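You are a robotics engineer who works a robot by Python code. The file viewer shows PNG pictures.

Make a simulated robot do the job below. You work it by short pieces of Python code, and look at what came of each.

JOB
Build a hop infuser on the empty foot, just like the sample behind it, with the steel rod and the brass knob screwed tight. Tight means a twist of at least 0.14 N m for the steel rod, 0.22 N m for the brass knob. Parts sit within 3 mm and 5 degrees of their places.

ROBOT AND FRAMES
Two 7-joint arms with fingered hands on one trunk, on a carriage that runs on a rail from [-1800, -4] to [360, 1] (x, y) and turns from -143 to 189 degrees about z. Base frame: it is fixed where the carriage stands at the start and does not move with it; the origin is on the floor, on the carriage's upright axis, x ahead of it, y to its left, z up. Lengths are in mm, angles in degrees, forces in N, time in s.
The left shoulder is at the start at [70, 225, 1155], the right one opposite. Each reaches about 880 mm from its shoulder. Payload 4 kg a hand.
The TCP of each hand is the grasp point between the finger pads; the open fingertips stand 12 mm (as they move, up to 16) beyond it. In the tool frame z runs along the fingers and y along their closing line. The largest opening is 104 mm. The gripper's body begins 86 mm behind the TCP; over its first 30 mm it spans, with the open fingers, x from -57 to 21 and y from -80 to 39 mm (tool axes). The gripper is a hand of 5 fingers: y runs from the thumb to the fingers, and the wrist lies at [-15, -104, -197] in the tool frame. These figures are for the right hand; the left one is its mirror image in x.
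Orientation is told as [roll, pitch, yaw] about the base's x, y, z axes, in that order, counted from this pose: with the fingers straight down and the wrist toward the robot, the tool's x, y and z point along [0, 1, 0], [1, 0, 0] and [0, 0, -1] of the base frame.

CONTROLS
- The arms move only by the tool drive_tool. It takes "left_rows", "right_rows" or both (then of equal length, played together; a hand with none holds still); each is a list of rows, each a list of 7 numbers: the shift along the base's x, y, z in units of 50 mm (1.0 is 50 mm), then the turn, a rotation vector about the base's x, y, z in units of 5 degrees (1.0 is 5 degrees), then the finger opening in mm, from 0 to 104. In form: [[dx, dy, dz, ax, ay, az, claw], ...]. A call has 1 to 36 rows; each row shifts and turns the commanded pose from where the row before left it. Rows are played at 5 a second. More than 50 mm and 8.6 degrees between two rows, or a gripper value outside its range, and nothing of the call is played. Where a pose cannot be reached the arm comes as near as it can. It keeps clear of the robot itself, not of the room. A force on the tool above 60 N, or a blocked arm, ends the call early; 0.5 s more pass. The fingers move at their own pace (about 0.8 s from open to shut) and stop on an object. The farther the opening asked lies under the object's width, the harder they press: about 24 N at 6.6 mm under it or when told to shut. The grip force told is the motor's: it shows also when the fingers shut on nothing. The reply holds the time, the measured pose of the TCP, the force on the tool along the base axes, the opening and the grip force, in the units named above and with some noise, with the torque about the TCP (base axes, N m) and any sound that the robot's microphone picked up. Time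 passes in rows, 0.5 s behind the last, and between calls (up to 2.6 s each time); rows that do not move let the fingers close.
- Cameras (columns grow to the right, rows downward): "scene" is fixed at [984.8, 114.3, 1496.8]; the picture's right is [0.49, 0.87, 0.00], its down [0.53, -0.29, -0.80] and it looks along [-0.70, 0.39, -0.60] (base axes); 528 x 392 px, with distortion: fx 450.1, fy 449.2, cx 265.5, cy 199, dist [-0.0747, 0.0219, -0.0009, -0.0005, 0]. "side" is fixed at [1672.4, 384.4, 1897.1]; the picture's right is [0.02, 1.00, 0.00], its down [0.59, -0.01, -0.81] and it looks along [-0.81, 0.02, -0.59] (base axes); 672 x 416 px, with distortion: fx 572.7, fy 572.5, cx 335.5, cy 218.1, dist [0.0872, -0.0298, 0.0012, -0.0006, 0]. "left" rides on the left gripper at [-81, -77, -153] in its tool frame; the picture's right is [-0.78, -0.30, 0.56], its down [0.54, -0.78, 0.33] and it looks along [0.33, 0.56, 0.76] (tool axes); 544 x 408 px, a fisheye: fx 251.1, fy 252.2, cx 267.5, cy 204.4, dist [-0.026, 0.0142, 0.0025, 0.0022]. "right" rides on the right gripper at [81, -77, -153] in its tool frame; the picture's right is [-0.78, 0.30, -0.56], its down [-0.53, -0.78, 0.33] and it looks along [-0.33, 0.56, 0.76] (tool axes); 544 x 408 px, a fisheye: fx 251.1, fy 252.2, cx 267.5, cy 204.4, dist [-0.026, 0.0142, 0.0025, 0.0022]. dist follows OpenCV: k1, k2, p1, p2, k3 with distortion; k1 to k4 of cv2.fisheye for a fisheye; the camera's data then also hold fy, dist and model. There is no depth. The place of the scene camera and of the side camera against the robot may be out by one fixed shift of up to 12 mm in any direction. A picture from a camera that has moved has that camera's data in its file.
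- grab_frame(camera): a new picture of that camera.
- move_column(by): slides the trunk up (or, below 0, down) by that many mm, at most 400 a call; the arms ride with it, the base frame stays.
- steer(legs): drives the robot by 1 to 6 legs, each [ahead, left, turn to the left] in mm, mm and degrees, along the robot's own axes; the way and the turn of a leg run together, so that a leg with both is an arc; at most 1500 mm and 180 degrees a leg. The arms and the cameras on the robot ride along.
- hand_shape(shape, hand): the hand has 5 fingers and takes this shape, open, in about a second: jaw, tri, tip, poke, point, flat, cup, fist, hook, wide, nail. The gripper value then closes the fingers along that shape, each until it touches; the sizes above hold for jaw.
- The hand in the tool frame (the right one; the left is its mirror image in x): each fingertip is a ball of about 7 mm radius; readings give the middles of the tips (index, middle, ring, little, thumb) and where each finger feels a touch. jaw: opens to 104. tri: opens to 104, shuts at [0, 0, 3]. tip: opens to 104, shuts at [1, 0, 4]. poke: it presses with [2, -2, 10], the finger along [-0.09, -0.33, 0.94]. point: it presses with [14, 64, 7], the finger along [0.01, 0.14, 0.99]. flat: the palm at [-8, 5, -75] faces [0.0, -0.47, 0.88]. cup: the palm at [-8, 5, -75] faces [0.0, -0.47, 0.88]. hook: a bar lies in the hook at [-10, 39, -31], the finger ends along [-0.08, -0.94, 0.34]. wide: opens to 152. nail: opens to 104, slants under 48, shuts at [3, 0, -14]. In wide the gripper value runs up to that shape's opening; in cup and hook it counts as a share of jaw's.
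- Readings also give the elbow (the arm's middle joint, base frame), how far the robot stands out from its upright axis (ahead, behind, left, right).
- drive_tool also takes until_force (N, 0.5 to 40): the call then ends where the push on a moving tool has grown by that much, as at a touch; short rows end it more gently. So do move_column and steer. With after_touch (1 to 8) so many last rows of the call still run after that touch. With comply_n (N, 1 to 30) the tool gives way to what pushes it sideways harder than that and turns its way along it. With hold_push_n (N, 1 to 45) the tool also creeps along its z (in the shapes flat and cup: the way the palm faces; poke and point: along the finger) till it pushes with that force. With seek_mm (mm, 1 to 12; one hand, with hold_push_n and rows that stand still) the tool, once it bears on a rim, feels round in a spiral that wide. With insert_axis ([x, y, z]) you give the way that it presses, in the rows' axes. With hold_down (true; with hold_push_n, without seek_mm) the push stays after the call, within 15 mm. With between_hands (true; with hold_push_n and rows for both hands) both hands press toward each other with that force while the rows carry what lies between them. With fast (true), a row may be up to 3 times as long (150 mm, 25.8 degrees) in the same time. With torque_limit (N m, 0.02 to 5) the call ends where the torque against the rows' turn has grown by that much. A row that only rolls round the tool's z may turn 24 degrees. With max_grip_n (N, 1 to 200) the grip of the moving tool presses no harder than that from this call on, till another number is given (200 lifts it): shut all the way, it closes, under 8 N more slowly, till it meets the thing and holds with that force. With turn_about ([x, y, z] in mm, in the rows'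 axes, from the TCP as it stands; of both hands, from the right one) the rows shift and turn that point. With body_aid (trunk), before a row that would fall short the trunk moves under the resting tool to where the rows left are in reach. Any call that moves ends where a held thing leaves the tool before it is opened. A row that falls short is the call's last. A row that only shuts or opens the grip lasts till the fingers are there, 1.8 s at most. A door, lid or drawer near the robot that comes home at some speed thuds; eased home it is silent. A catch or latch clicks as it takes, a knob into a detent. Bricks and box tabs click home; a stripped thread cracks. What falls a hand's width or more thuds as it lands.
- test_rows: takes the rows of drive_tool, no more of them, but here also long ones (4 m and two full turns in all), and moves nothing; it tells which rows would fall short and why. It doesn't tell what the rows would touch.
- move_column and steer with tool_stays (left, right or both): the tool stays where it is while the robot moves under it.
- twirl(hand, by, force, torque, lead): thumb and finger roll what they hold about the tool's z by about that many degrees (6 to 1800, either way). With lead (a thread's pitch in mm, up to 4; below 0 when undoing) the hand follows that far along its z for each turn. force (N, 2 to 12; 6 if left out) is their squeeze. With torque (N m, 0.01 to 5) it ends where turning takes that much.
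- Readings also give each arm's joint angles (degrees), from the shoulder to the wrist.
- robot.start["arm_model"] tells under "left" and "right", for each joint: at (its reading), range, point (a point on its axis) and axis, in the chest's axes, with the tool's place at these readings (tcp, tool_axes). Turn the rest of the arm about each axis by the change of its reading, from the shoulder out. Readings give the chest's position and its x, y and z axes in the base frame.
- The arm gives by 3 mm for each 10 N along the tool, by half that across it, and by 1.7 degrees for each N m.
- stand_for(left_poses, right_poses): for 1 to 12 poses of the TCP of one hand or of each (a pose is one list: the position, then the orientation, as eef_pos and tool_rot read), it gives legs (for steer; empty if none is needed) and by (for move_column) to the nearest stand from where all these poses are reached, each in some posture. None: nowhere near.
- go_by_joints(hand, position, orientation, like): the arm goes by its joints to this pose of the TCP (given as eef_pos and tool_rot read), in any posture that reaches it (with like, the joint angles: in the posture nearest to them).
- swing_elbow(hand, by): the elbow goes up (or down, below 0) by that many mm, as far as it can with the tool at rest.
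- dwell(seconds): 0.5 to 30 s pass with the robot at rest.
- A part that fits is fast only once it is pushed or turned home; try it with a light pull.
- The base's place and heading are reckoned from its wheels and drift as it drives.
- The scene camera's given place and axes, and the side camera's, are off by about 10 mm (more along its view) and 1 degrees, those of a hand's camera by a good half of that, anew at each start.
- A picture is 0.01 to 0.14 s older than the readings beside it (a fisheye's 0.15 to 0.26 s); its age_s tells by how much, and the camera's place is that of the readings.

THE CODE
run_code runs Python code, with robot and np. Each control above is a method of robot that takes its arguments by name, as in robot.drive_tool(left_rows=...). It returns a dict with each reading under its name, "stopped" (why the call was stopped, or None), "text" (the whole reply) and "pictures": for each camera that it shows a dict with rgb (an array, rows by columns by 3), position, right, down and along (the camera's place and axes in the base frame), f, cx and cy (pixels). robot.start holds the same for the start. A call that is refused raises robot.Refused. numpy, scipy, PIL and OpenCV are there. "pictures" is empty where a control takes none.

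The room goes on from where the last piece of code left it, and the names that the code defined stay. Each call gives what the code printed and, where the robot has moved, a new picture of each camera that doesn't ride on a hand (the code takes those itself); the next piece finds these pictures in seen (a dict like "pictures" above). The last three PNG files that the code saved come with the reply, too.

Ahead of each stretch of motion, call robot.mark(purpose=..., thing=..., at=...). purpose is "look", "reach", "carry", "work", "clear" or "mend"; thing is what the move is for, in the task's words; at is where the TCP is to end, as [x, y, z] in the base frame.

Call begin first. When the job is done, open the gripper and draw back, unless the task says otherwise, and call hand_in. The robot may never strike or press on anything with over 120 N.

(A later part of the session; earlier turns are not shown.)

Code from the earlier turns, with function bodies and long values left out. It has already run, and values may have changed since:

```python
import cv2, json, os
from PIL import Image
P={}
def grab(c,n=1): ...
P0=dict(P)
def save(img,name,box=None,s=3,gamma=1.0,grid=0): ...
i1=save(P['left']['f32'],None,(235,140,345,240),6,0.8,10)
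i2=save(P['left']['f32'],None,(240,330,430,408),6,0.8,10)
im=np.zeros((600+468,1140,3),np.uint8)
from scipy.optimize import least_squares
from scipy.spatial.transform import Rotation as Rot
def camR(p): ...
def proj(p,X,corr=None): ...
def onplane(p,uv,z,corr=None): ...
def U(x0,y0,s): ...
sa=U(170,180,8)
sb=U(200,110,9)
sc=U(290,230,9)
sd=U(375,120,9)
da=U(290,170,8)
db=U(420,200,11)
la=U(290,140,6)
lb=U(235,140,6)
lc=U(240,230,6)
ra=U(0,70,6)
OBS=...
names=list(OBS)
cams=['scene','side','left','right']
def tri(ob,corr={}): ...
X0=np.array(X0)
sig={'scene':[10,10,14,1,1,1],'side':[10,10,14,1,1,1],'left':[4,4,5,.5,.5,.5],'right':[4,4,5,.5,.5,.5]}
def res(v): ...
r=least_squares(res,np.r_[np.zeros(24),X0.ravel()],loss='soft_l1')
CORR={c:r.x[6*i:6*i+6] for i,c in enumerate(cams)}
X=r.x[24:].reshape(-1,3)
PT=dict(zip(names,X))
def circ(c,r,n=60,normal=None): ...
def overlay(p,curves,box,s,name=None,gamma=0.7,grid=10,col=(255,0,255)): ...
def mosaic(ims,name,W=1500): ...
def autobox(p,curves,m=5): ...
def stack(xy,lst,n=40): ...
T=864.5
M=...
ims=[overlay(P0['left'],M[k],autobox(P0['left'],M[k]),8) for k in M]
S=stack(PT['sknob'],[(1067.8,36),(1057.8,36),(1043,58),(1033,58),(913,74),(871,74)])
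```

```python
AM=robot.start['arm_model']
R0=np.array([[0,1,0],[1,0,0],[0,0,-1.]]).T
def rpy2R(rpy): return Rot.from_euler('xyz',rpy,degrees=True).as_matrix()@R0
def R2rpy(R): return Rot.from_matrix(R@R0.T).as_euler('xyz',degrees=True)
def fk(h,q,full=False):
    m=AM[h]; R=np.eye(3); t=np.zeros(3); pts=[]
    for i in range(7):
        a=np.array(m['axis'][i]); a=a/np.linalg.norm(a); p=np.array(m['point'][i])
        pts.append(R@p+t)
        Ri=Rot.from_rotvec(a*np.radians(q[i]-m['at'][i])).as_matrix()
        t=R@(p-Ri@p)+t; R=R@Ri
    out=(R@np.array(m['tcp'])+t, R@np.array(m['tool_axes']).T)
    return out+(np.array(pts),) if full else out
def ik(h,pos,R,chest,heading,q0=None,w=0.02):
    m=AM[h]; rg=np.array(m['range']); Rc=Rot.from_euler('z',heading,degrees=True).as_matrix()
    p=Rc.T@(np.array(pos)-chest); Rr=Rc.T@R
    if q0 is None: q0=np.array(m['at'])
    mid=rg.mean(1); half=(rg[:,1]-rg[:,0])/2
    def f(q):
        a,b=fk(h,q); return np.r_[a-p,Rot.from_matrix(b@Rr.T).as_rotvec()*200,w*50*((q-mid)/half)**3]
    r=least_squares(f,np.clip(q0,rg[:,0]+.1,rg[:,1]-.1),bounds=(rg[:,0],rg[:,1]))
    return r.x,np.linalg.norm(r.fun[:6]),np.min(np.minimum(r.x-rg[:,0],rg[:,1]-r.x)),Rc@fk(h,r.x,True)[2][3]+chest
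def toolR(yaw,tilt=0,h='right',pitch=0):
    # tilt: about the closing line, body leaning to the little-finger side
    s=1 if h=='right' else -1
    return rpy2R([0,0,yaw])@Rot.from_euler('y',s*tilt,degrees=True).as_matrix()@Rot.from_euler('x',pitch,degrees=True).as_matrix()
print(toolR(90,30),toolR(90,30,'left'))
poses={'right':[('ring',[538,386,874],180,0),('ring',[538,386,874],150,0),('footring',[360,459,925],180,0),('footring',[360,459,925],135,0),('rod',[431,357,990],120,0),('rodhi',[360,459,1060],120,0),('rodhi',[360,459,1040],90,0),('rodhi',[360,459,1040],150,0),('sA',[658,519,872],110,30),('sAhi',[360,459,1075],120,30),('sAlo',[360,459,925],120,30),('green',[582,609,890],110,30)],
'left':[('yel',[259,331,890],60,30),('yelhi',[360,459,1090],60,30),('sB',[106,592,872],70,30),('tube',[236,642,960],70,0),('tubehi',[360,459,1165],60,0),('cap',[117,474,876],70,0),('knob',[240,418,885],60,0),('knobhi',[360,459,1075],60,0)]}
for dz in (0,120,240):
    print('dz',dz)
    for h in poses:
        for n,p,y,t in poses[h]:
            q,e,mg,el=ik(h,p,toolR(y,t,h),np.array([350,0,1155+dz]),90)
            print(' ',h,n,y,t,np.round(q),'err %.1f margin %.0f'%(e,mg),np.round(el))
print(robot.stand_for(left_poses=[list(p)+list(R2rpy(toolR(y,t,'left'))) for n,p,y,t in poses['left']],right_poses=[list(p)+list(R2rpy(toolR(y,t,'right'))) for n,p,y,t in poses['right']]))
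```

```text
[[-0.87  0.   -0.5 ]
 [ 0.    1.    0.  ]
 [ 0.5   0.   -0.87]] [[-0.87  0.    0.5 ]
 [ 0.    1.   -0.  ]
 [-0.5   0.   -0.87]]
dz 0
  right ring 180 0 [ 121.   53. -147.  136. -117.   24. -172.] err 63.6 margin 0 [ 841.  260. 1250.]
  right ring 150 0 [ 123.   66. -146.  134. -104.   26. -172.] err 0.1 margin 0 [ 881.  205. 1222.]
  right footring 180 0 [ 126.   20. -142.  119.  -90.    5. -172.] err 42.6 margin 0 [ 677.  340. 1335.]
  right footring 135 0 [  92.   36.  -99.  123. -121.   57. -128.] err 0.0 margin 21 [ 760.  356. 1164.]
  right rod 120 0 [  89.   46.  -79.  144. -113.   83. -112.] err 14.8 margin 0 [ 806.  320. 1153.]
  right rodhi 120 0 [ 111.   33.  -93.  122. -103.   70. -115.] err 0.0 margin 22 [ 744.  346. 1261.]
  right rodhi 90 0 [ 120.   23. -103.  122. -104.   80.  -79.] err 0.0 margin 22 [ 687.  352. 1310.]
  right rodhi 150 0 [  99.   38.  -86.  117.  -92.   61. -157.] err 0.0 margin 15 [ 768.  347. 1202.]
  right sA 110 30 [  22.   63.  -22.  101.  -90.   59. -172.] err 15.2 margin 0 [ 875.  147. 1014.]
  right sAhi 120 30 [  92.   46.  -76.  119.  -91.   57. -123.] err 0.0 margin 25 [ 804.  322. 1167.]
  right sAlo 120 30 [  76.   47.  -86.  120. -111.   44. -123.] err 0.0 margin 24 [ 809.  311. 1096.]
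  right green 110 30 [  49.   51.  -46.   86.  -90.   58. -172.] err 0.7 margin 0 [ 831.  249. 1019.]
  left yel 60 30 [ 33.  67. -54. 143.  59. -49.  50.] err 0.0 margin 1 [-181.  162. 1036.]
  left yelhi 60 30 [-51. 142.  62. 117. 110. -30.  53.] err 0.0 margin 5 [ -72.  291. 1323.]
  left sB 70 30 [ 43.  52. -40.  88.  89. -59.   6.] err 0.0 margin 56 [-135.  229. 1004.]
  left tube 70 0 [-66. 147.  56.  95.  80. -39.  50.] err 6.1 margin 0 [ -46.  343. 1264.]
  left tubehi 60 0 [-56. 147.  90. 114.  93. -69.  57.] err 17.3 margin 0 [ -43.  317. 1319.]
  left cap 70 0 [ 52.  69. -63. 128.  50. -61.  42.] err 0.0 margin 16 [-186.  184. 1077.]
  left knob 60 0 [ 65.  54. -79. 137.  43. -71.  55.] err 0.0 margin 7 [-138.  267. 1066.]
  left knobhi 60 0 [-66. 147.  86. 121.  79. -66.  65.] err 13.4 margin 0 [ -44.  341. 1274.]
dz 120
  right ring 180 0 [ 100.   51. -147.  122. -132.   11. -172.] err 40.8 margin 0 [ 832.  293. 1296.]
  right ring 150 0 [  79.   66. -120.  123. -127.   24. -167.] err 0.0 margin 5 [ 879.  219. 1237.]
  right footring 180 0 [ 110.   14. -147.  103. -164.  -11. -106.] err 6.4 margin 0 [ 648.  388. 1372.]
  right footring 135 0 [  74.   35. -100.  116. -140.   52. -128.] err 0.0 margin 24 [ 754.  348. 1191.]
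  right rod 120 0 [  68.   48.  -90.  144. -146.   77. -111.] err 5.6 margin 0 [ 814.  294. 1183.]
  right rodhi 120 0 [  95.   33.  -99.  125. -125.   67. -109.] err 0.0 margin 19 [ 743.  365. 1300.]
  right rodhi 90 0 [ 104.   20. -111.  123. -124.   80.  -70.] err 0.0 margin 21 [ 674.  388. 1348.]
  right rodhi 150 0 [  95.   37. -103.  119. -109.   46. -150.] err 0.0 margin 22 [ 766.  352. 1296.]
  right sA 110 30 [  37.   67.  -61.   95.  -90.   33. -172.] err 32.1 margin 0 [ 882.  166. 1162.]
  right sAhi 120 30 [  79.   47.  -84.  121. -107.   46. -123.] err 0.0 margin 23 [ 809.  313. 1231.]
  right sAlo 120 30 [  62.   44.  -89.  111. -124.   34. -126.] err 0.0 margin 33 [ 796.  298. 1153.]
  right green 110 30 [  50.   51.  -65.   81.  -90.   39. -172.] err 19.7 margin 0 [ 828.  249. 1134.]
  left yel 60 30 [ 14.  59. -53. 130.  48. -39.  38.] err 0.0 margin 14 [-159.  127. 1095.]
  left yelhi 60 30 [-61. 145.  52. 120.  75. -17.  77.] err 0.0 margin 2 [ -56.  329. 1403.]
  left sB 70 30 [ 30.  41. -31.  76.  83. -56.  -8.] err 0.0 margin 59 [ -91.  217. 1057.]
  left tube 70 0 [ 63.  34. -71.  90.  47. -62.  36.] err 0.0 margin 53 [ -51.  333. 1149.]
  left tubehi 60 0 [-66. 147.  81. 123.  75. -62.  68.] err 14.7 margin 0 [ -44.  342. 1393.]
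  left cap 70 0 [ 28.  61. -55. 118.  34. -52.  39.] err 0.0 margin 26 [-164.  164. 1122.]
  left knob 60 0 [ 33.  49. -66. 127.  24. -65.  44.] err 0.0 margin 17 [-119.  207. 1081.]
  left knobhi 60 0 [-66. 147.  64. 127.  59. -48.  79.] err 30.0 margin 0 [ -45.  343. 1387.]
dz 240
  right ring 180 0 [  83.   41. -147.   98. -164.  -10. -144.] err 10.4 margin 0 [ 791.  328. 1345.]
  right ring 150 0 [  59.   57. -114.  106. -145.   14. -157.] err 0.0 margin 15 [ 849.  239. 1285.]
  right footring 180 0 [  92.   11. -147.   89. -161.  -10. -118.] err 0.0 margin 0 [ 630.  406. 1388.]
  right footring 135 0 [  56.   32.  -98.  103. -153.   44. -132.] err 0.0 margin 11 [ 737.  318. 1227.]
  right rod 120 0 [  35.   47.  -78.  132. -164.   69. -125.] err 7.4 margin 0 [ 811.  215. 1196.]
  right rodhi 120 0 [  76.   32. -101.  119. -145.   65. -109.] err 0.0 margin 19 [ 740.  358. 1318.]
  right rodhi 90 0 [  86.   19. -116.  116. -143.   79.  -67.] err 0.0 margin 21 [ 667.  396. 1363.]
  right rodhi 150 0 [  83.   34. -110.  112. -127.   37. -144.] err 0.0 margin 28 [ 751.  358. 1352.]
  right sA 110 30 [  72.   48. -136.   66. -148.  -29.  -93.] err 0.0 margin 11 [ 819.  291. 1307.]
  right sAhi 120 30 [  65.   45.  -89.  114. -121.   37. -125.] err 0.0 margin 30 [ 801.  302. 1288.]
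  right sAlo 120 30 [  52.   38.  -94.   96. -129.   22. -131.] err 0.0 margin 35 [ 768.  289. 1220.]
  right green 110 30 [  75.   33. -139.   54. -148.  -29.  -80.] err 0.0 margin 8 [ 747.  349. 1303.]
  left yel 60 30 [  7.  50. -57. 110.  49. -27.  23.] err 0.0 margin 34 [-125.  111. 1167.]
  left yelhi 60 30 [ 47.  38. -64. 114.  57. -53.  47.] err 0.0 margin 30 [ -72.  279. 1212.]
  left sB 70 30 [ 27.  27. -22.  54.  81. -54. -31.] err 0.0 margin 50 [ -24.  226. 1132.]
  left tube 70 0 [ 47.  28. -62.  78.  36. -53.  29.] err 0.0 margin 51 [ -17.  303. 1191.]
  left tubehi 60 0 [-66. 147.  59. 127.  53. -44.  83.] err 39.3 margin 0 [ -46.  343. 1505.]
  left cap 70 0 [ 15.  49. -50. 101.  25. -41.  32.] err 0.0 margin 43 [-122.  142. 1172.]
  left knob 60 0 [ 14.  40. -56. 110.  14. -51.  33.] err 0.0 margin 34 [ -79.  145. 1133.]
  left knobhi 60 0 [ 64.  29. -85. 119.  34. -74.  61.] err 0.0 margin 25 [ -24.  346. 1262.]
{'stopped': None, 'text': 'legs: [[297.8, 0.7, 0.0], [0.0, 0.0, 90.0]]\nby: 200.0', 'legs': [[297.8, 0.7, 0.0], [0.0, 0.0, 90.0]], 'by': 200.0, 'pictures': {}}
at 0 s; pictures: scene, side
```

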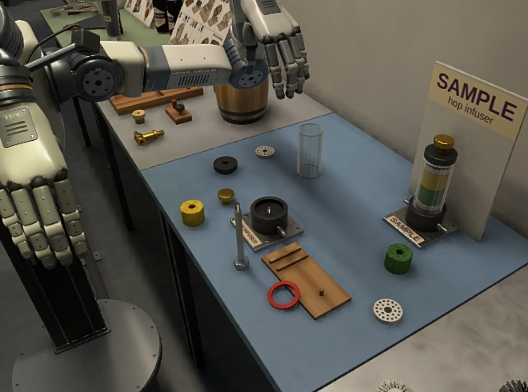

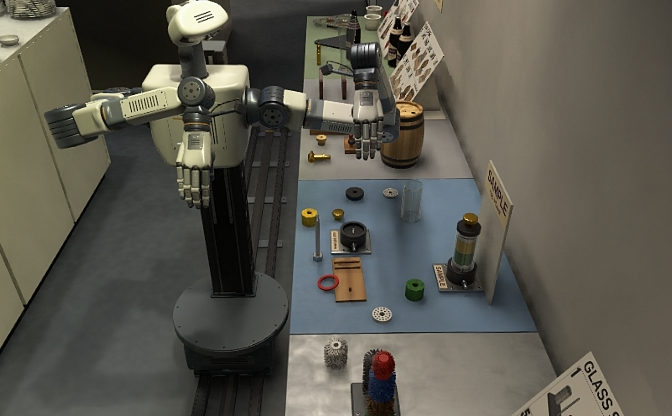

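```python
qn=np.array([40,40,-60,100,45,-50,30.])
for x0,dz in ((350,200),(350,260),(320,230)):
    print('stand',x0,dz)
    for h in poses:
        for n,p,y,t in poses[h]:
            q,e,mg,el=ik(h,p,toolR(y,t,h),np.array([x0,0,1155+dz]),90,qn)
            print(' ',h,n,y,t,np.round(q),'err %.1f margin %.0f'%(e,mg),np.round(el))
```

```text
stand 350 200
  right ring 180 0 [ 22.  53. -54. 103.  83. -54. -62.] err 0.0 margin 41 [ 838.  163. 1160.]
  right ring 150 0 [ 14.  57. -52. 112.  58. -39. -19.] err 0.0 margin 32 [ 853.  131. 1167.]
  right footring 180 0 [ 45.  30. -69.  94.  74. -58. -39.] err 0.0 margin 50 [ 726.  290. 1144.]
  right footring 135 0 [ 37.  31. -68. 108.  30. -59.  25.] err 0.0 margin 36 [ 733.  256. 1117.]
  right rod 120 0 [ 35.  47. -73. 138.  17. -75.  54.] err 0.0 margin 6 [ 810.  215. 1155.]
  right rodhi 120 0 [ 69.  33. -86. 122.  39. -74.  62.] err 0.0 margin 22 [ 744.  346. 1248.]
  right rodhi 90 0 [  78.   23. -101.  120.   36.  -89.  102.] err 0.0 margin 24 [ 691.  383. 1286.]
  right rodhi 150 0 [ 58.  36. -74. 115.  55. -61.  16.] err 0.0 margin 29 [ 760.  316. 1208.]
  right sA 110 30 [ 12.  40. -15.  74.  85. -57. -25.] err 0.0 margin 58 [ 790.  146. 1102.]
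  right sAhi 120 30 [ 50.  42. -64. 117.  61. -53.  47.] err 0.0 margin 27 [ 791.  278. 1194.]
  right sAlo 120 30 [ 28.  34. -57. 102.  54. -45.  28.] err 0.0 margin 42 [ 753.  218. 1105.]
  right green 110 30 [ 31.  32. -28.  63.  81. -55. -19.] err 0.0 margin 55 [ 746.  235. 1111.]
  left yel 60 30 [  9.  53. -56. 117.  47. -31.  29.] err 0.0 margin 27 [-138.  114. 1143.]
  left yelhi 60 30 [ 54.  40. -67. 117.  60. -55.  51.] err 0.0 margin 27 [ -78.  296. 1201.]
  left sB 70 30 [ 27.  32. -25.  63.  81. -54. -22.] err 0.0 margin 55 [ -48.  219. 1102.]
  left tube 70 0 [ 52.  30. -65.  83.  39. -56.  31.] err 0.0 margin 53 [ -30.  313. 1173.]
  left tubehi 60 0 [ 92.  30. -91. 123.  58. -73.  69.] err 0.0 margin 21 [ -26.  375. 1368.]
  left cap 70 0 [ 18.  53. -51. 107.  27. -45.  34.] err 0.0 margin 37 [-138.  148. 1153.]
  left knob 60 0 [ 18.  43. -58. 116.  17. -56.  36.] err 0.0 margin 28 [ -93.  161. 1110.]
  left knobhi 60 0 [ 74.  30. -89. 121.  41. -74.  65.] err 0.0 margin 23 [ -26.  363. 1269.]
stand 350 260
  right ring 180 0 [ 18.  47. -52.  93.  82. -53. -70.] err 0.0 margin 51 [ 813.  156. 1187.]
  right ring 150 0 [ 11.  51. -53. 102.  58. -35. -27.] err 0.0 margin 42 [ 831.  126. 1197.]
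  right footring 180 0 [ 38.  26. -67.  86.  72. -55. -47.] err 0.0 margin 49 [ 707.  271. 1174.]
  right footring 135 0 [ 28.  27. -64. 100.  26. -53.  19.] err 0.0 margin 44 [ 715.  225. 1146.]
  right rod 120 0 [ 17.  43. -63. 130.  10. -68.  44.] err 0.0 margin 14 [ 794.  156. 1169.]
  right rodhi 120 0 [ 54.  32. -80. 118.  29. -72.  55.] err 0.0 margin 26 [ 739.  313. 1241.]
  right rodhi 90 0 [ 60.  24. -92. 115.  22. -90.  92.] err 0.0 margin 25 [ 695.  345. 1255.]
  right rodhi 150 0 [ 47.  34. -71. 110.  49. -58.  10.] err 0.0 margin 34 [ 750.  289. 1221.]
  right sA 110 30 [ 14.  33. -12.  61.  84. -57. -37.] err 0.0 margin 56 [ 754.  159. 1140.]
  right sAhi 120 30 [ 40.  40. -61. 112.  57. -50.  40.] err 0.0 margin 32 [ 779.  254. 1213.]
  right sAlo 120 30 [ 24.  31. -56.  92.  55. -39.  18.] err 0.0 margin 52 [ 733.  203. 1144.]
  right green 110 30 [ 31.  25. -24.  49.  80. -53. -32.] err 0.0 margin 47 [ 710.  246. 1156.]
  left yel 60 30 [  7.  48. -57. 107.  51. -25.  19.] err 0.0 margin 37 [-118.  109. 1180.]
  left yelhi 60 30 [ 44.  38. -63. 113.  55. -52.  44.] err 0.0 margin 31 [ -68.  270. 1218.]
  left sB 70 30 [ 28.  25. -21.  48.  81. -54. -35.] err 0.0 margin 46 [ -11.  233. 1149.]
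  left tube 70 0 [ 45.  26. -62.  75.  35. -50.  27.] err 0.0 margin 49 [  -9.  299. 1201.]
  left tubehi 60 0 [ 80.  30. -90. 122.  47. -74.  67.] err 0.0 margin 22 [ -26.  371. 1363.]
  left cap 70 0 [ 14.  47. -49.  97.  24. -39.  30.] err 0.0 margin 47 [-114.  140. 1182.]
  left knob 60 0 [ 12.  38. -55. 106.  13. -49.  32.] err 0.0 margin 38 [ -72.  140. 1146.]
  left knobhi 60 0 [ 59.  29. -83. 117.  31. -74.  59.] err 0.0 margin 27 [ -23.  334. 1259.]
stand 320 230
  right ring 180 0 [ 17.  53. -49.  97.  86. -55. -71.] err 0.0 margin 47 [ 806.  148. 1181.]
  right ring 150 0 [ 12.  58. -52. 106.  65. -35. -29.] err 0.0 margin 38 [ 825.  122. 1199.]
  right footring 180 0 [ 40.  32. -66.  92.  75. -57. -46.] err 0.0 margin 52 [ 708.  270. 1162.]
  right footring 135 0 [ 30.  33. -63. 106.  30. -55.  19.] err 0.0 margin 38 [ 716.  226. 1135.]
  right rod 120 0 [ 22.  51. -64. 135.  15. -68.  47.] err 0.0 margin 9 [ 798.  165. 1177.]
  right rodhi 120 0 [ 59.  38. -81. 123.  34. -72.  55.] err 0.0 margin 21 [ 739.  311. 1243.]
  right rodhi 90 0 [ 67.  29. -95. 120.  28. -89.  94.] err 0.0 margin 24 [ 694.  351. 1264.]
  right rodhi 150 0 [ 51.  40. -71. 115.  55. -59.  10.] err 0.0 margin 29 [ 749.  286. 1218.]
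  right sA 110 30 [ 14.  37. -11.  64.  86. -60. -35.] err 0.0 margin 55 [ 746.  155. 1124.]
  right sAhi 120 30 [ 43.  46. -60. 116.  63. -51.  39.] err 0.0 margin 28 [ 776.  249. 1210.]
  right sAlo 120 30 [ 24.  36. -54.  98.  59. -42.  18.] err 0.0 margin 46 [ 731.  197. 1130.]
  right green 110 30 [ 31.  29. -23.  53.  81. -57. -30.] err 0.0 margin 51 [ 703.  240. 1135.]
  left yel 60 30 [  8.  46. -56. 112.  42. -32.  29.] err 0.0 margin 32 [-139.  114. 1141.]
  left yelhi 60 30 [ 50.  34. -67. 114.  54. -55.  52.] err 0.0 margin 30 [ -80.  300. 1205.]
  left sB 70 30 [ 27.  28. -27.  59.  79. -51. -24.] err 0.0 margin 51 [ -56.  224. 1121.]
  left tube 70 0 [ 49.  25. -65.  78.  35. -54.  33.] err 0.0 margin 48 [ -32.  316. 1186.]
  left tubehi 60 0 [ 88.  24. -92. 120.  52. -74.  71.] err 0.0 margin 24 [ -26.  388. 1373.]
  left cap 70 0 [ 16.  47. -51. 103.  22. -46.  35.] err 0.0 margin 41 [-141.  150. 1153.]
  left knob 60 0 [ 16.  36. -58. 110.  12. -56.  35.] err 0.0 margin 34 [ -90.  157. 1113.]
  left knobhi 60 0 [ 68.  24. -88. 116.  36. -75.  65.] err 0.0 margin 28 [ -26.  366. 1267.]
at 0 s; pictures: none, as the robot has not moved
```

```python
LAST=dict(robot.start)
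def show(r,h=None):
    global LAST
    LAST=r
    print('t',r.get('time'),'stopped:',r.get('stopped'))
    for hh in (['left','right'] if h is None else [h]):
        print(' ',hh,'pos',r[hh+'_eef_pos'],'rot',r[hh+'_tool_rot'],'F',r[hh+'_contact_force'],'T',r[hh+'_ft_torque'],'w',r[hh+'_grip_width'],'gf',r[hh+'_finger_force'],'q',r[hh+'_joint angles'])
    known=('left_','right_','time','trunk','robot x','stands','chest','at ')
    for l in r['text'].split('\n'):
        if not l.startswith(known) or 'touch' in l or 'mean' in l: print('   |',l)
    return r
robot.mark(purpose='reach',thing='red ring',at=[255,505,1365])
r=show(robot.move_column(by=220))
r=show(robot.steer(legs=[[340,0,0],[0,0,90]]))
print(r['text'])
P1={c:grab(c,6) for c in ['left','right']}
save(P1['left']['f32'],'a.png',None,2,0.8); save(P1['right']['f32'],'b.png',None,2,0.8)
```

```text
t 3.4 stopped: None
  left pos [333.1, 469.7, 1388.7] rot [0.0, 0.0, 0.0] F [-0.1, 0.9, 0.4] T [0.01, 0.03, 0.0] w 103.7 gf 0.1 q [-8.8, 77.5, 66.5, 118.9, 91.9, -111.7, 18.7]
  right pos [510.5, 94.3, 1363.9] rot [0.1, 0.1, -0.1] F [-0.3, 0.0, 1.5] T [-0.01, 0.03, 0.02] w 103.8 gf 0.1 q [106.2, 3.9, -75.4, 91.1, -111.0, 102.7, -97.8]
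t 9.6 stopped: None
  left pos [-127.3, 335.0, 1390.2] rot [0.0, 0.0, 89.8] F [0.7, -0.3, 0.9] T [0.01, 0.02, 0.01] w 103.7 gf 0.0 q [-8.8, 77.5, 66.6, 118.9, 92.0, -111.7, 18.7]
  right pos [249.0, 512.1, 1364.4] rot [0.0, 0.0, 89.8] F [0.2, 0.2, 0.1] T [-0.02, -0.02, 0.01] w 103.8 gf 0.1 q [106.3, 3.8, -75.4, 91.1, -111.0, 102.7, -97.8]
time: 9.6
left_eef_pos: [-127.3, 335.0, 1390.2]
left_tool_rot: [0.0, 0.0, 89.8]
left_contact_force: [0.7, -0.3, 0.9]
left_ft_torque: [0.01, 0.02, 0.01]
left_grip_width: 103.7
left_finger_force: 0.0
left_shape: jaw
left_fingertips: [[-6.3, 57.7, 2.7], [10.7, 59.6, 3.7], [27.8, 60.6, 0.2], [42.4, 57.1, -19.9], [0.1, -59.4, 2.6]]
left_joint angles: [-8.8, 77.5, 66.6, 118.9, 92.0, -111.7, 18.7]
left_elbow: [-215.9, 72.9, 1317.9]
right_eef_pos: [249.0, 512.1, 1364.4]
right_tool_rot: [0.0, 0.0, 89.8]
right_contact_force: [0.2, 0.2, 0.1]
right_ft_torque: [-0.02, -0.02, 0.01]
right_grip_width: 103.8
right_finger_force: 0.1
right_shape: jaw
right_fingertips: [[6.3, 57.8, 2.7], [-10.7, 59.1, 3.6], [-27.8, 59.4, 0.5], [-43.1, 56.9, -18.7], [0.3, -58.9, 2.5]]
right_joint angles: [106.3, 3.8, -75.4, 91.1, -111.0, 102.7, -97.8]
right_elbow: [571.9, 396.6, 1473.1]
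trunk travel left (down, up): [-870.0, 70.0]
robot x, y, heading: [340.2, 1.8, 89.8]
stands out: [587.0, 228.0, 2361.0, 289.0]
chest position: [340.6, 1.8, 1375.5]
chest axes: [[0.0043, 1.0, -0.0002], [-1.0, 0.0043, 0.0003], [0.0003, 0.0002, 1.0]]
at 10 s; pictures: scene, side, a.png, b.png
```

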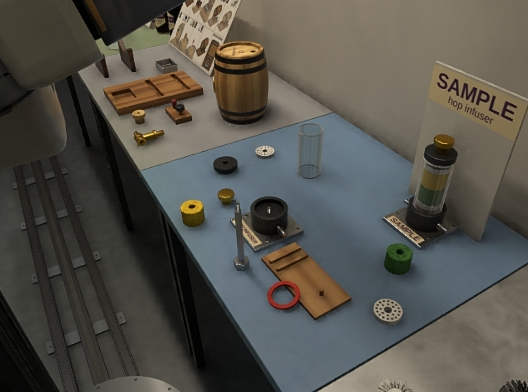

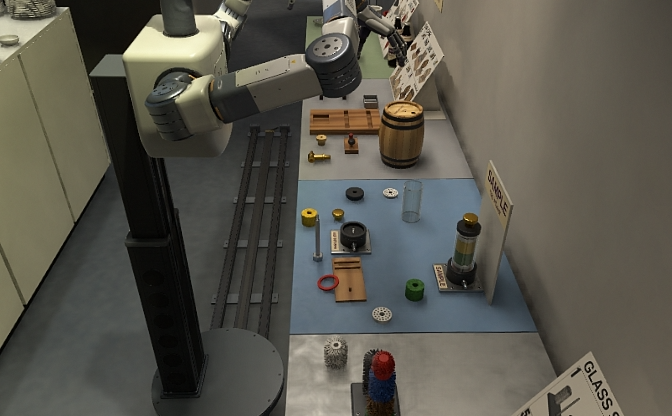

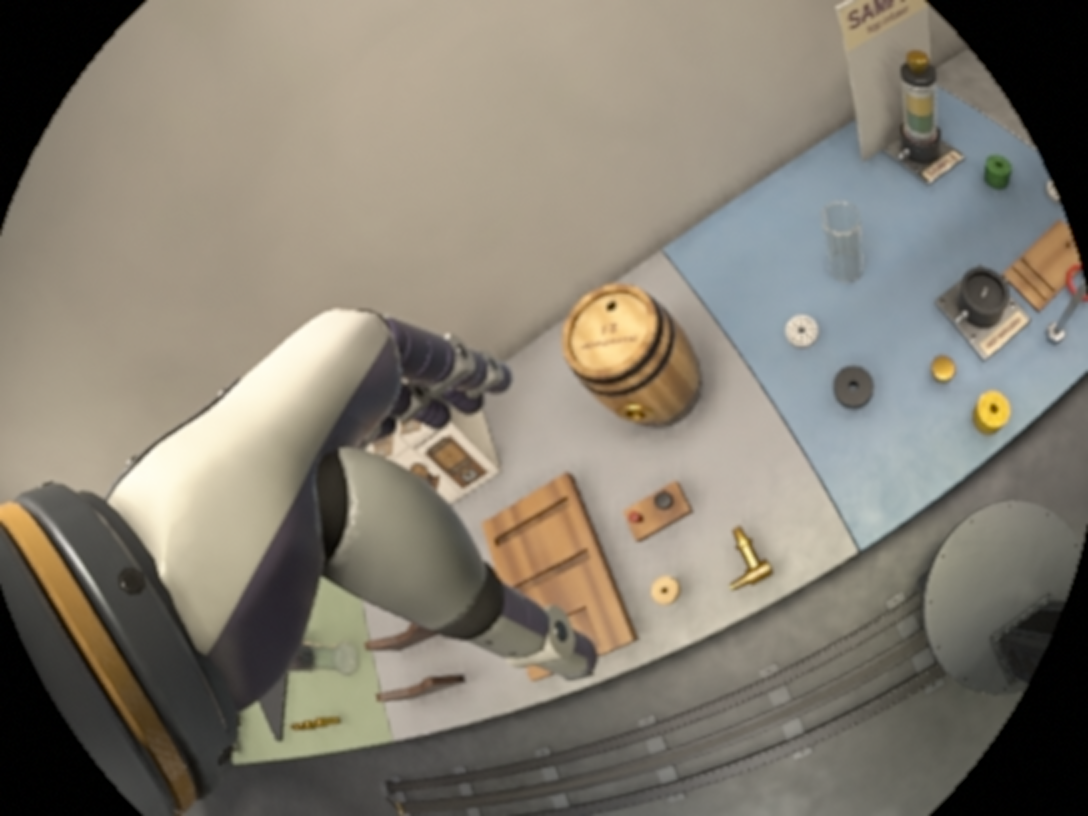

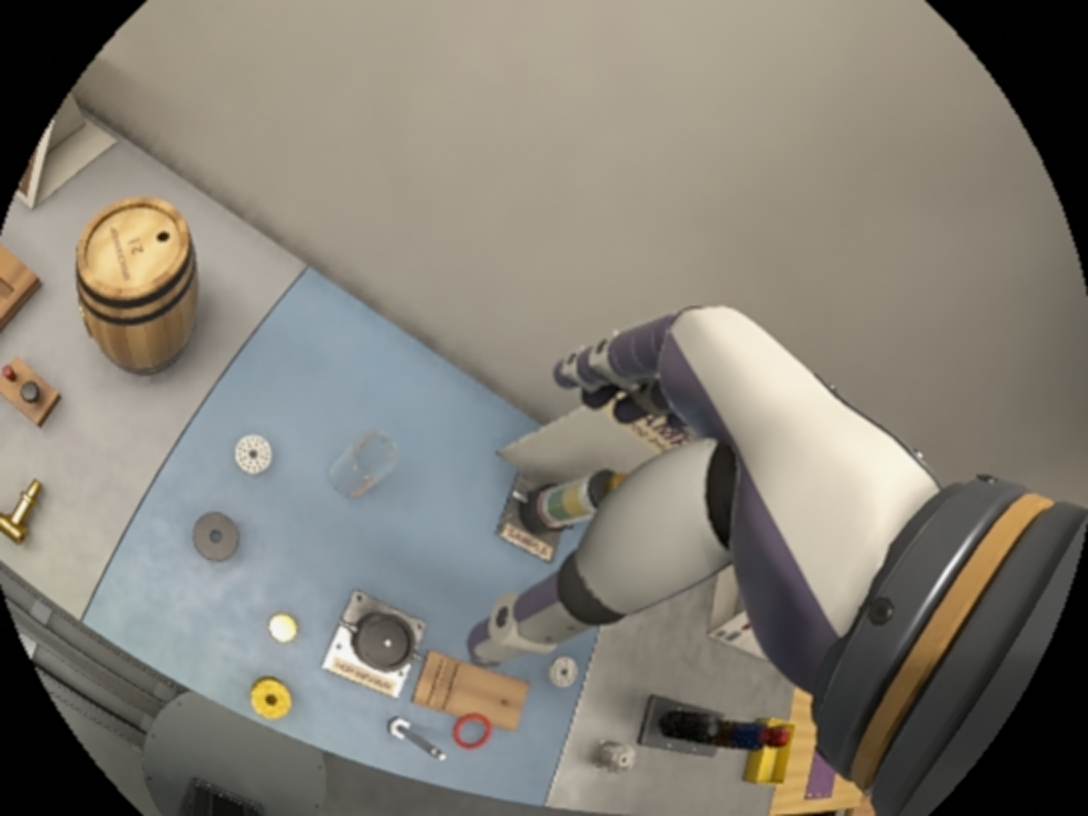

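```python
for c in P1: P1[c]['corr']=CORR[c]
allM=[PT[n][None] for n in names]
overlay(P1['right'],allM,(85,205,300,390),6,'a.png',0.8,col=(255,0,0))
overlay(P1['left'],allM,(380,15,544,225),6,'b.png',0.8,col=(255,0,0))
```

```text
at 10 s; pictures: a.png, b.png
```

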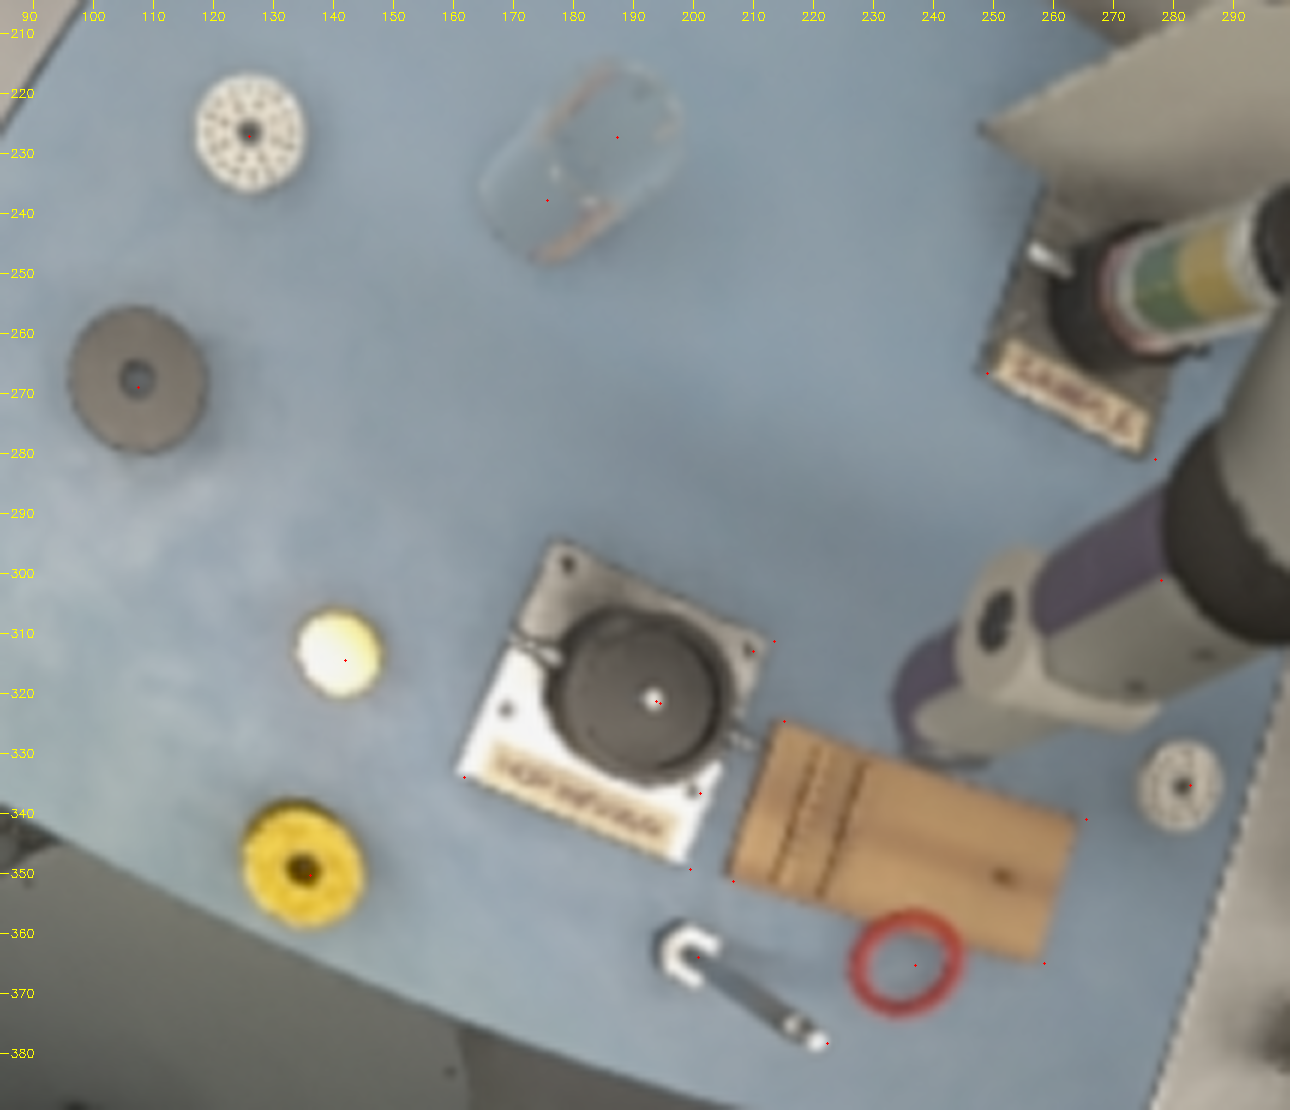

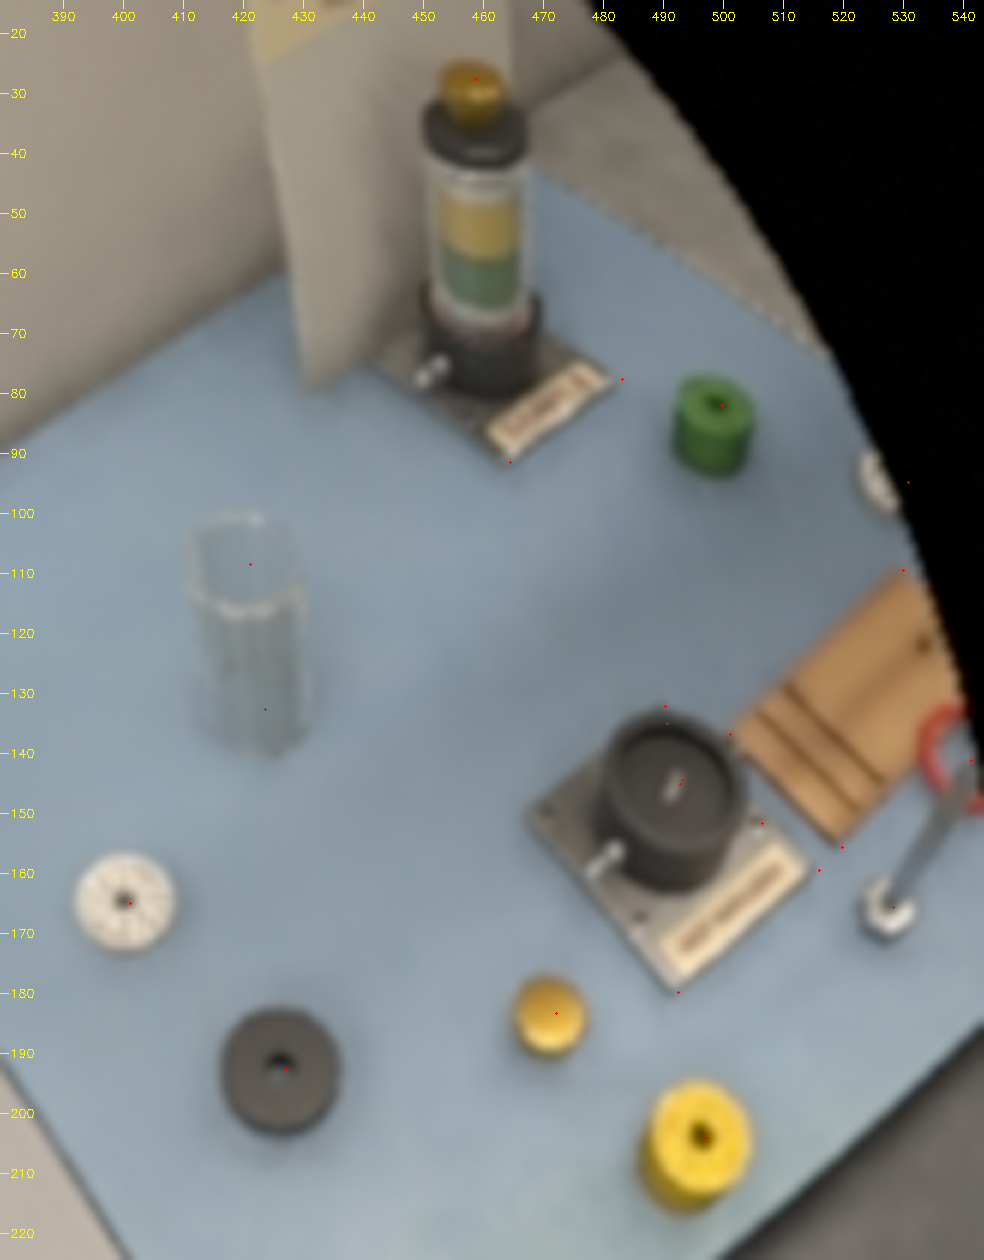

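```python
CH=np.array(LAST['chest position']); HD=LAST['robot x, y, heading'][2]; RC=Rot.from_euler('z',HD,degrees=True).as_matrix()
def fkb(h,q):
    p,R,pts=fk(h,q,True); return RC@p+CH,RC@R,pts@RC.T+CH
def ikb(h,pos,R,q0=qn): return ik(h,pos,R,CH,HD,q0)
q0=np.array(LAST['right_joint angles'])
for tgt,yaw in (([535,400,1110],170),([520,420,1130],150)):
    q1,e,mg,el=ikb('right',tgt,toolR(yaw)); print(q1,e,mg,el)
    for s in np.linspace(0,1,9):
        p,R,pts=fkb('right',q0+(q1-q0)*s); print('  ',np.round(p),R[:,2],'wrist',np.round(pts[5]),'elbow',np.round(pts[3]),'cam',np.round(p+R@[81,-77,-153]))
q0=np.array(LAST['left_joint angles'])
for tgt,yaw in (([130,430,1130],60),):
    q1,e,mg,el=ikb('left',tgt,toolR(yaw)); print(q1,e,mg,el)
    for s in np.linspace(0,1,9):
        p,R,pts=fkb('left',q0+(q1-q0)*s); print('  ',np.round(p),R[:,2],'wrist',np.round(pts[5]),'elbow',np.round(pts[3]))
```

```text
[ 49.67  69.07 -57.26 124.95  95.13 -61.03 -33.25] 0.002193050173251888 19.04892823187707 [ 877.81  181.48 1294.97]
   [ 247.  513. 1366.] [ 0.  0. -1.] wrist [ 262.  408. 1563.] elbow [ 570.  396. 1476.] cam [ 166.  436. 1519.]
   [ 207.  438. 1341.] [-0.4  -0.48 -0.78] wrist [ 317.  442. 1536.] elbow [ 619.  402. 1435.] cam [ 208.  449. 1530.]
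   [ 191.  386. 1396.] [-0.67 -0.72 -0.18] wrist [ 372.  465. 1501.] elbow [ 666.  396. 1394.] cam [ 271.  491. 1533.]
   [ 214.  410. 1480.] [-0.74 -0.47  0.48] wrist [ 426.  478. 1463.] elbow [ 712.  378. 1356.] cam [ 347.  544. 1498.]
   [ 275.  502. 1514.] [-0.61  0.15  0.78] wrist [ 478.  479. 1424.] elbow [ 754.  350. 1324.] cam [ 423.  573. 1420.]
   [ 356.  598. 1455.] [-0.38  0.76  0.53] wrist [ 527.  470. 1387.] elbow [ 793.  314. 1300.] cam [ 486.  551. 1326.]
   [ 433.  626. 1321.] [-0.17  0.98 -0.12] wrist [ 570.  452. 1354.] elbow [ 827.  272. 1287.] cam [ 533.  479. 1255.]
   [ 493.  552. 1182.] [-0.05  0.66 -0.75] wrist [ 608.  427. 1327.] elbow [ 855.  226. 1285.] cam [ 568.  386. 1235.]
   [ 535.  400. 1110.] [-0. -0. -1.] wrist [ 640.  397. 1307.] elbow [ 878.  181. 1295.] cam [ 597.  307. 1263.]
[ 55.82  68.46 -61.29 129.59  80.44 -57.89  -3.11] 0.003721267310466174 14.413221687856435 [ 876.1   192.11 1304.14]
   [ 247.  513. 1366.] [ 0.  0. -1.] wrist [ 262.  408. 1563.] elbow [ 570.  396. 1476.] cam [ 166.  436. 1519.]
   [ 207.  443. 1341.] [-0.42 -0.45 -0.79] wrist [ 315.  437. 1537.] elbow [ 618.  401. 1439.] cam [ 207.  450. 1530.]
   [ 189.  390. 1389.] [-0.71 -0.67 -0.22] wrist [ 368.  456. 1506.] elbow [ 665.  396. 1403.] cam [ 267.  489. 1530.]
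   [ 205.  400. 1466.] [-0.8  -0.44  0.41] wrist [ 419.  465. 1471.] elbow [ 710.  379. 1368.] cam [ 337.  534. 1492.]
   [ 256.  474. 1506.] [-0.69  0.15  0.71] wrist [ 468.  465. 1436.] elbow [ 752.  354. 1338.] cam [ 404.  552. 1418.]
   [ 328.  562. 1466.] [-0.47  0.74  0.48] wrist [ 513.  454. 1402.] elbow [ 791.  320. 1316.] cam [ 459.  523. 1336.]
   [ 403.  600. 1354.] [-0.25  0.96 -0.14] wrist [ 553.  436. 1372.] elbow [ 825.  280. 1302.] cam [ 499.  455. 1279.]
   [ 468.  551. 1220.] [-0.09  0.65 -0.75] wrist [ 589.  411. 1347.] elbow [ 853.  237. 1298.] cam [ 526.  376. 1264.]
   [ 520.  420. 1130.] [-0. -0. -1.] wrist [ 618.  381. 1327.] elbow [ 876.  192. 1304.] cam [ 546.  311. 1283.]
[ 55.07  73.3  -62.61 136.29  58.37 -61.12  35.52] 0.00645476379426339 7.708322011143935 [-204.38  172.94 1317.35]
   [-128.  335. 1390.] [ 0.  0. -1.] wrist [-143.  231. 1588.] elbow [-220.   73. 1319.]
   [-106.  373. 1360.] [-0. -0. -1.] wrist [-123.  270. 1558.] elbow [-219.   86. 1314.]
   [ -80.  406. 1329.] [-0.01 -0.   -1.  ] wrist [ -99.  303. 1526.] elbow [-217.   99. 1309.]
   [ -48.  432. 1296.] [-0.02  0.   -1.  ] wrist [ -71.  329. 1493.] elbow [-215.  112. 1306.]
   [ -13.  450. 1262.] [-0.02  0.01 -1.  ] wrist [ -41.  348. 1459.] elbow [-213.  125. 1305.]
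   [  24.  459. 1228.] [-0.02  0.01 -1.  ] wrist [ -11.  359. 1425.] elbow [-211.  139. 1305.]
   [  62.  459. 1195.] [-0.02  0.02 -1.  ] wrist [  18.  362. 1391.] elbow [-209.  151. 1308.]
   [  98.  449. 1162.] [-0.01  0.01 -1.  ] wrist [  44.  358. 1359.] elbow [-206.  163. 1312.]
   [ 130.  430. 1130.] [ 0. -0. -1.] wrist [  65.  347. 1327.] elbow [-204.  173. 1317.]
at 10 s; pictures: none, as the robot has not moved
```

```python
robot.mark(purpose='reach',thing='red ring',at=[535,400,1110])
r=show(robot.hand_shape(shape='tip',hand='right'),'right'); print(r['right_fingertips'])
try:
    r=show(robot.go_by_joints(hand='right',position=[535,400,1110],orientation=[0,0,170],like=[45,65,-57,124,90,-60,-33]),'right')
except robot.Refused as e: print('refused',e)
P2={c:grab(c,6) for c in ['right']}
save(P2['right']['f32'],'a.png',None,2,0.8)
```

```text
t 10.5 stopped: None
  right pos [248.5, 511.7, 1364.6] rot [0.0, 0.0, 89.8] F [0.0, 0.8, 0.0] T [0.02, 0.01, -0.01] w 97.5 gf 0.0 q [106.3, 3.9, -75.4, 91.1, -111.0, 102.7, -97.8]
[[0.2, 57.8, 2.3], [-9.3, -2.4, -43.1], [-24.4, -7.1, -51.0], [-35.7, -9.2, -54.5], [0.3, -58.9, 2.5]]
t 15.7 stopped: None
  right pos [535.8, 398.7, 1108.8] rot [0.0, 0.0, 170.1] F [0.1, 0.0, -0.2] T [-0.01, 0.05, 0.02] w 97.5 gf 0.1 q [47.4, 68.3, -54.3, 124.9, 94.6, -62.3, -33.1]
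at 17 s; pictures: scene, side, a.png
```

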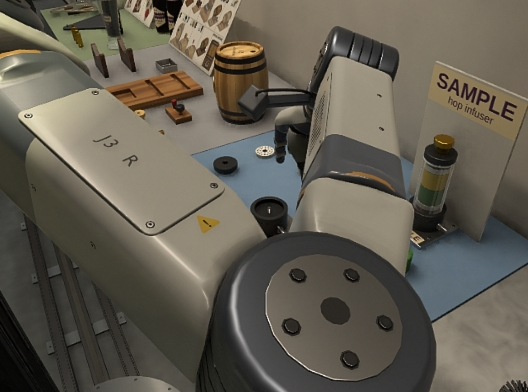

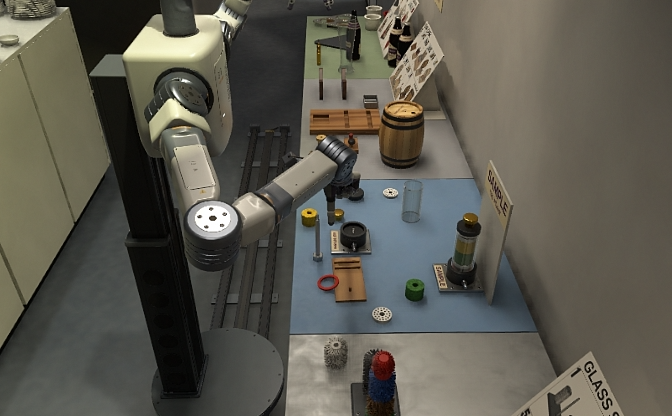

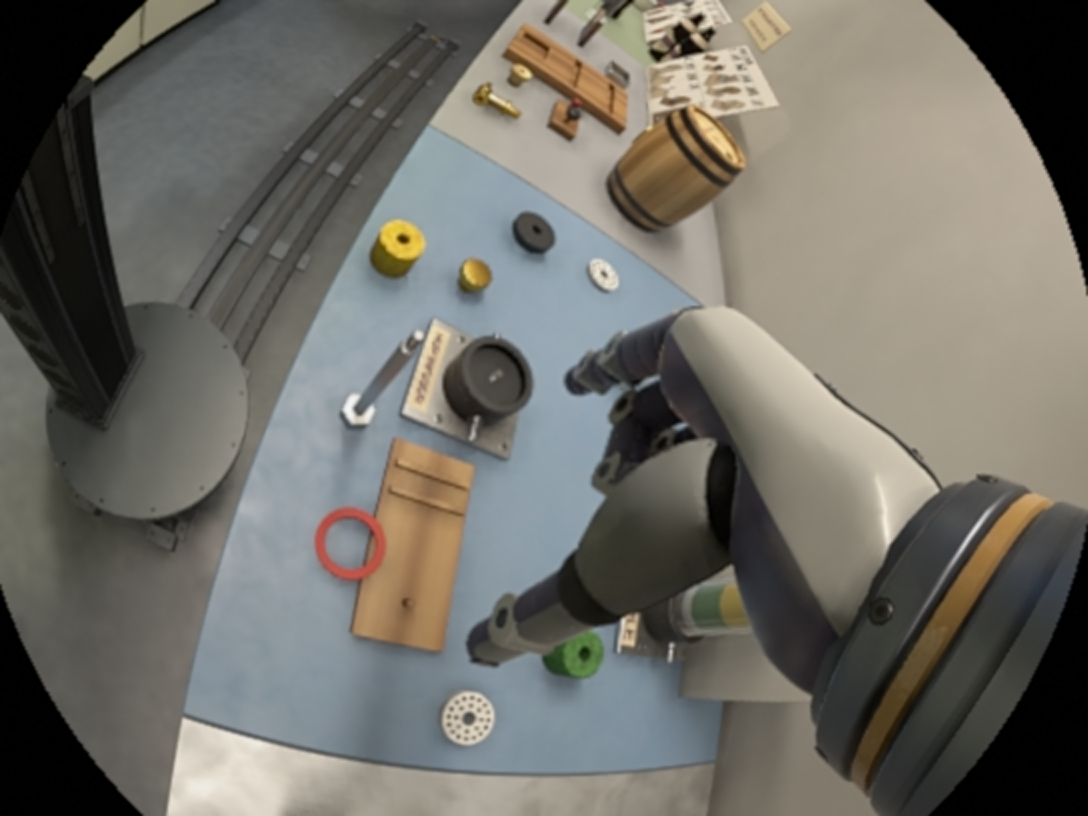

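```python
from scipy.ndimage import map_coordinates, gaussian_filter
def grab(c,n=1):
    acc=None; ps=[];Rs=[];ee=[];er=[]
    for i in range(n):
        r=robot.grab_frame(camera=c); p=r['pictures'][c]
        a=p['rgb'].astype(np.float32); acc=a if acc is None else acc+a
        ps.append(p['position']); Rs.append([p['right'],p['down'],p['along']])
    p=dict(p); p['rgb']=np.clip(acc/n+0.5,0,255).astype(np.uint8); p['f32']=acc/n
    p['position']=np.mean(ps,0); p['right'],p['down'],p['along']=np.mean(Rs,0); p['cam']=c; p['sd']=np.std(ps,0)
    p['corr']=CORR[c]
    if c in('left','right'):
        # tool pose that belongs to this camera pose
        Rc=camR(p); Rt=Rc@MOUNT[c][1].T; p['tR']=Rt; p['tp']=p['position']-Rt@MOUNT[c][0]
    return p
MOUNT={}
for c in ('left','right'):
    p=P0[c]; Rt=rpy2R(robot.start[c+'_tool_rot']); 
    print(c,Rt.T@(p['position']-robot.start[c+'_eef_pos']),Rt.T@camR(p))
    MOUNT[c]=(Rt.T@(p['position']-robot.start[c+'_eef_pos']),Rt.T@camR(p))
r=robot.grab_frame(camera='right'); print(r.keys())
p=grab('right',8); print(p['position'],p['sd'],p['tp'],R2rpy(p['tR']),P2['right']['position'])
P2['right']=p
def edges(p,pts,nrm3,w=3.0,sign=0,chan=None):
    uv=proj(p,pts); n=proj(p,pts+nrm3*0.5)-uv
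    tg=np.gradient(uv,axis=0); n2=np.c_[tg[:,1],-tg[:,0]]; n2/=np.linalg.norm(n2,axis=1)[:,None]+1e-9
    n2*=np.sign((n2*n).sum(1))[:,None]
    s=np.arange(-w,w+.01,0.25); q=uv[:,None,:]+n2[:,None,:]*s[None,:,None]
    img=p['f32']
    prof=np.stack([map_coordinates(img[:,:,k],[q[...,1],q[...,0]],order=3,mode='nearest') for k in range(3)],-1)
    if chan is not None: prof=(prof@np.array(chan,float))[...,None]
    from scipy.ndimage import gaussian_filter1d
    g=gaussian_filter1d(prof,2,axis=1,order=1,mode='nearest')*4
    m=np.linalg.norm(g,axis=2) if sign==0 else np.maximum(sign*g.mean(2),0)
    k=m[:,1:-1].argmax(1)+1; i=np.arange(len(k)); a,b,c=m[i,k-1],m[i,k],m[i,k+1]
    off=s[k]+0.25*np.clip(0.5*(a-c)/(a-2*b+c-1e-9),-1,1)
    H,W=img.shape[:2]
    ok=(k>1)&(k<len(s)-2)&(uv[:,0]>3)&(uv[:,0]<W-4)&(uv[:,1]>3)&(uv[:,1]<H-4)
    return uv+n2*off[:,None],n2,b*ok
def fitc(p,c0,r0,normal=None,w=3,sign=0,chan=None,thr=4,arc=None,fixr=False,it=3,n=72):
    c=np.array(c0,float); r=r0
    B=circ([0,0,0],1,4,normal)[:2]
    for i in range(it):
        pts=circ(c,r,n,normal); e,n2,m=edges(p,pts,(pts-c)/r,w if i==0 else min(w,2),sign,chan)
        ok=m>thr
        if arc is not None: ok&=arc(pts,e)
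        if ok.sum()<8: return None
        def f(v):
            cc=c+v[0]*B[0]+v[1]*B[1]
            return np.r_[((proj(p,circ(cc,r+v[2],n,normal))-e)*n2).sum(1)[ok],v[2]*(100 if fixr else 0.01)]
        s=least_squares(f,[0,0,0],loss='cauchy',f_scale=0.25)
        c=c+s.x[0]*B[0]+s.x[1]*B[1]; r=r+s.x[2]
    return dict(c=c,r=r,uv=proj(p,c)[0],med=np.median(np.abs(s.fun)),n=ok.sum(),e=e[ok])
overlay(p,sum(M.values(),[]),(150,95,330,385),5,'a.png',0.8)
```

```text
left [ -80.8  -76.3 -153.5] [[-0.77  0.54  0.33]
 [-0.3  -0.78  0.56]
 [ 0.56  0.33  0.76]]
right [  83.23  -77.71 -152.72] [[-0.78 -0.54 -0.33]
 [ 0.3  -0.78  0.56]
 [-0.56  0.33  0.76]]
dict_keys(['stopped', 'text', 'taken', 'pictures'])
[ 594.7  307.3 1263.1] [0. 0. 0.] [ 533.15  403.22 1110.45] [ -0.17   0.13 169.94] [ 594.7  307.3 1263.1]
at 20 s; pictures: a.png
```

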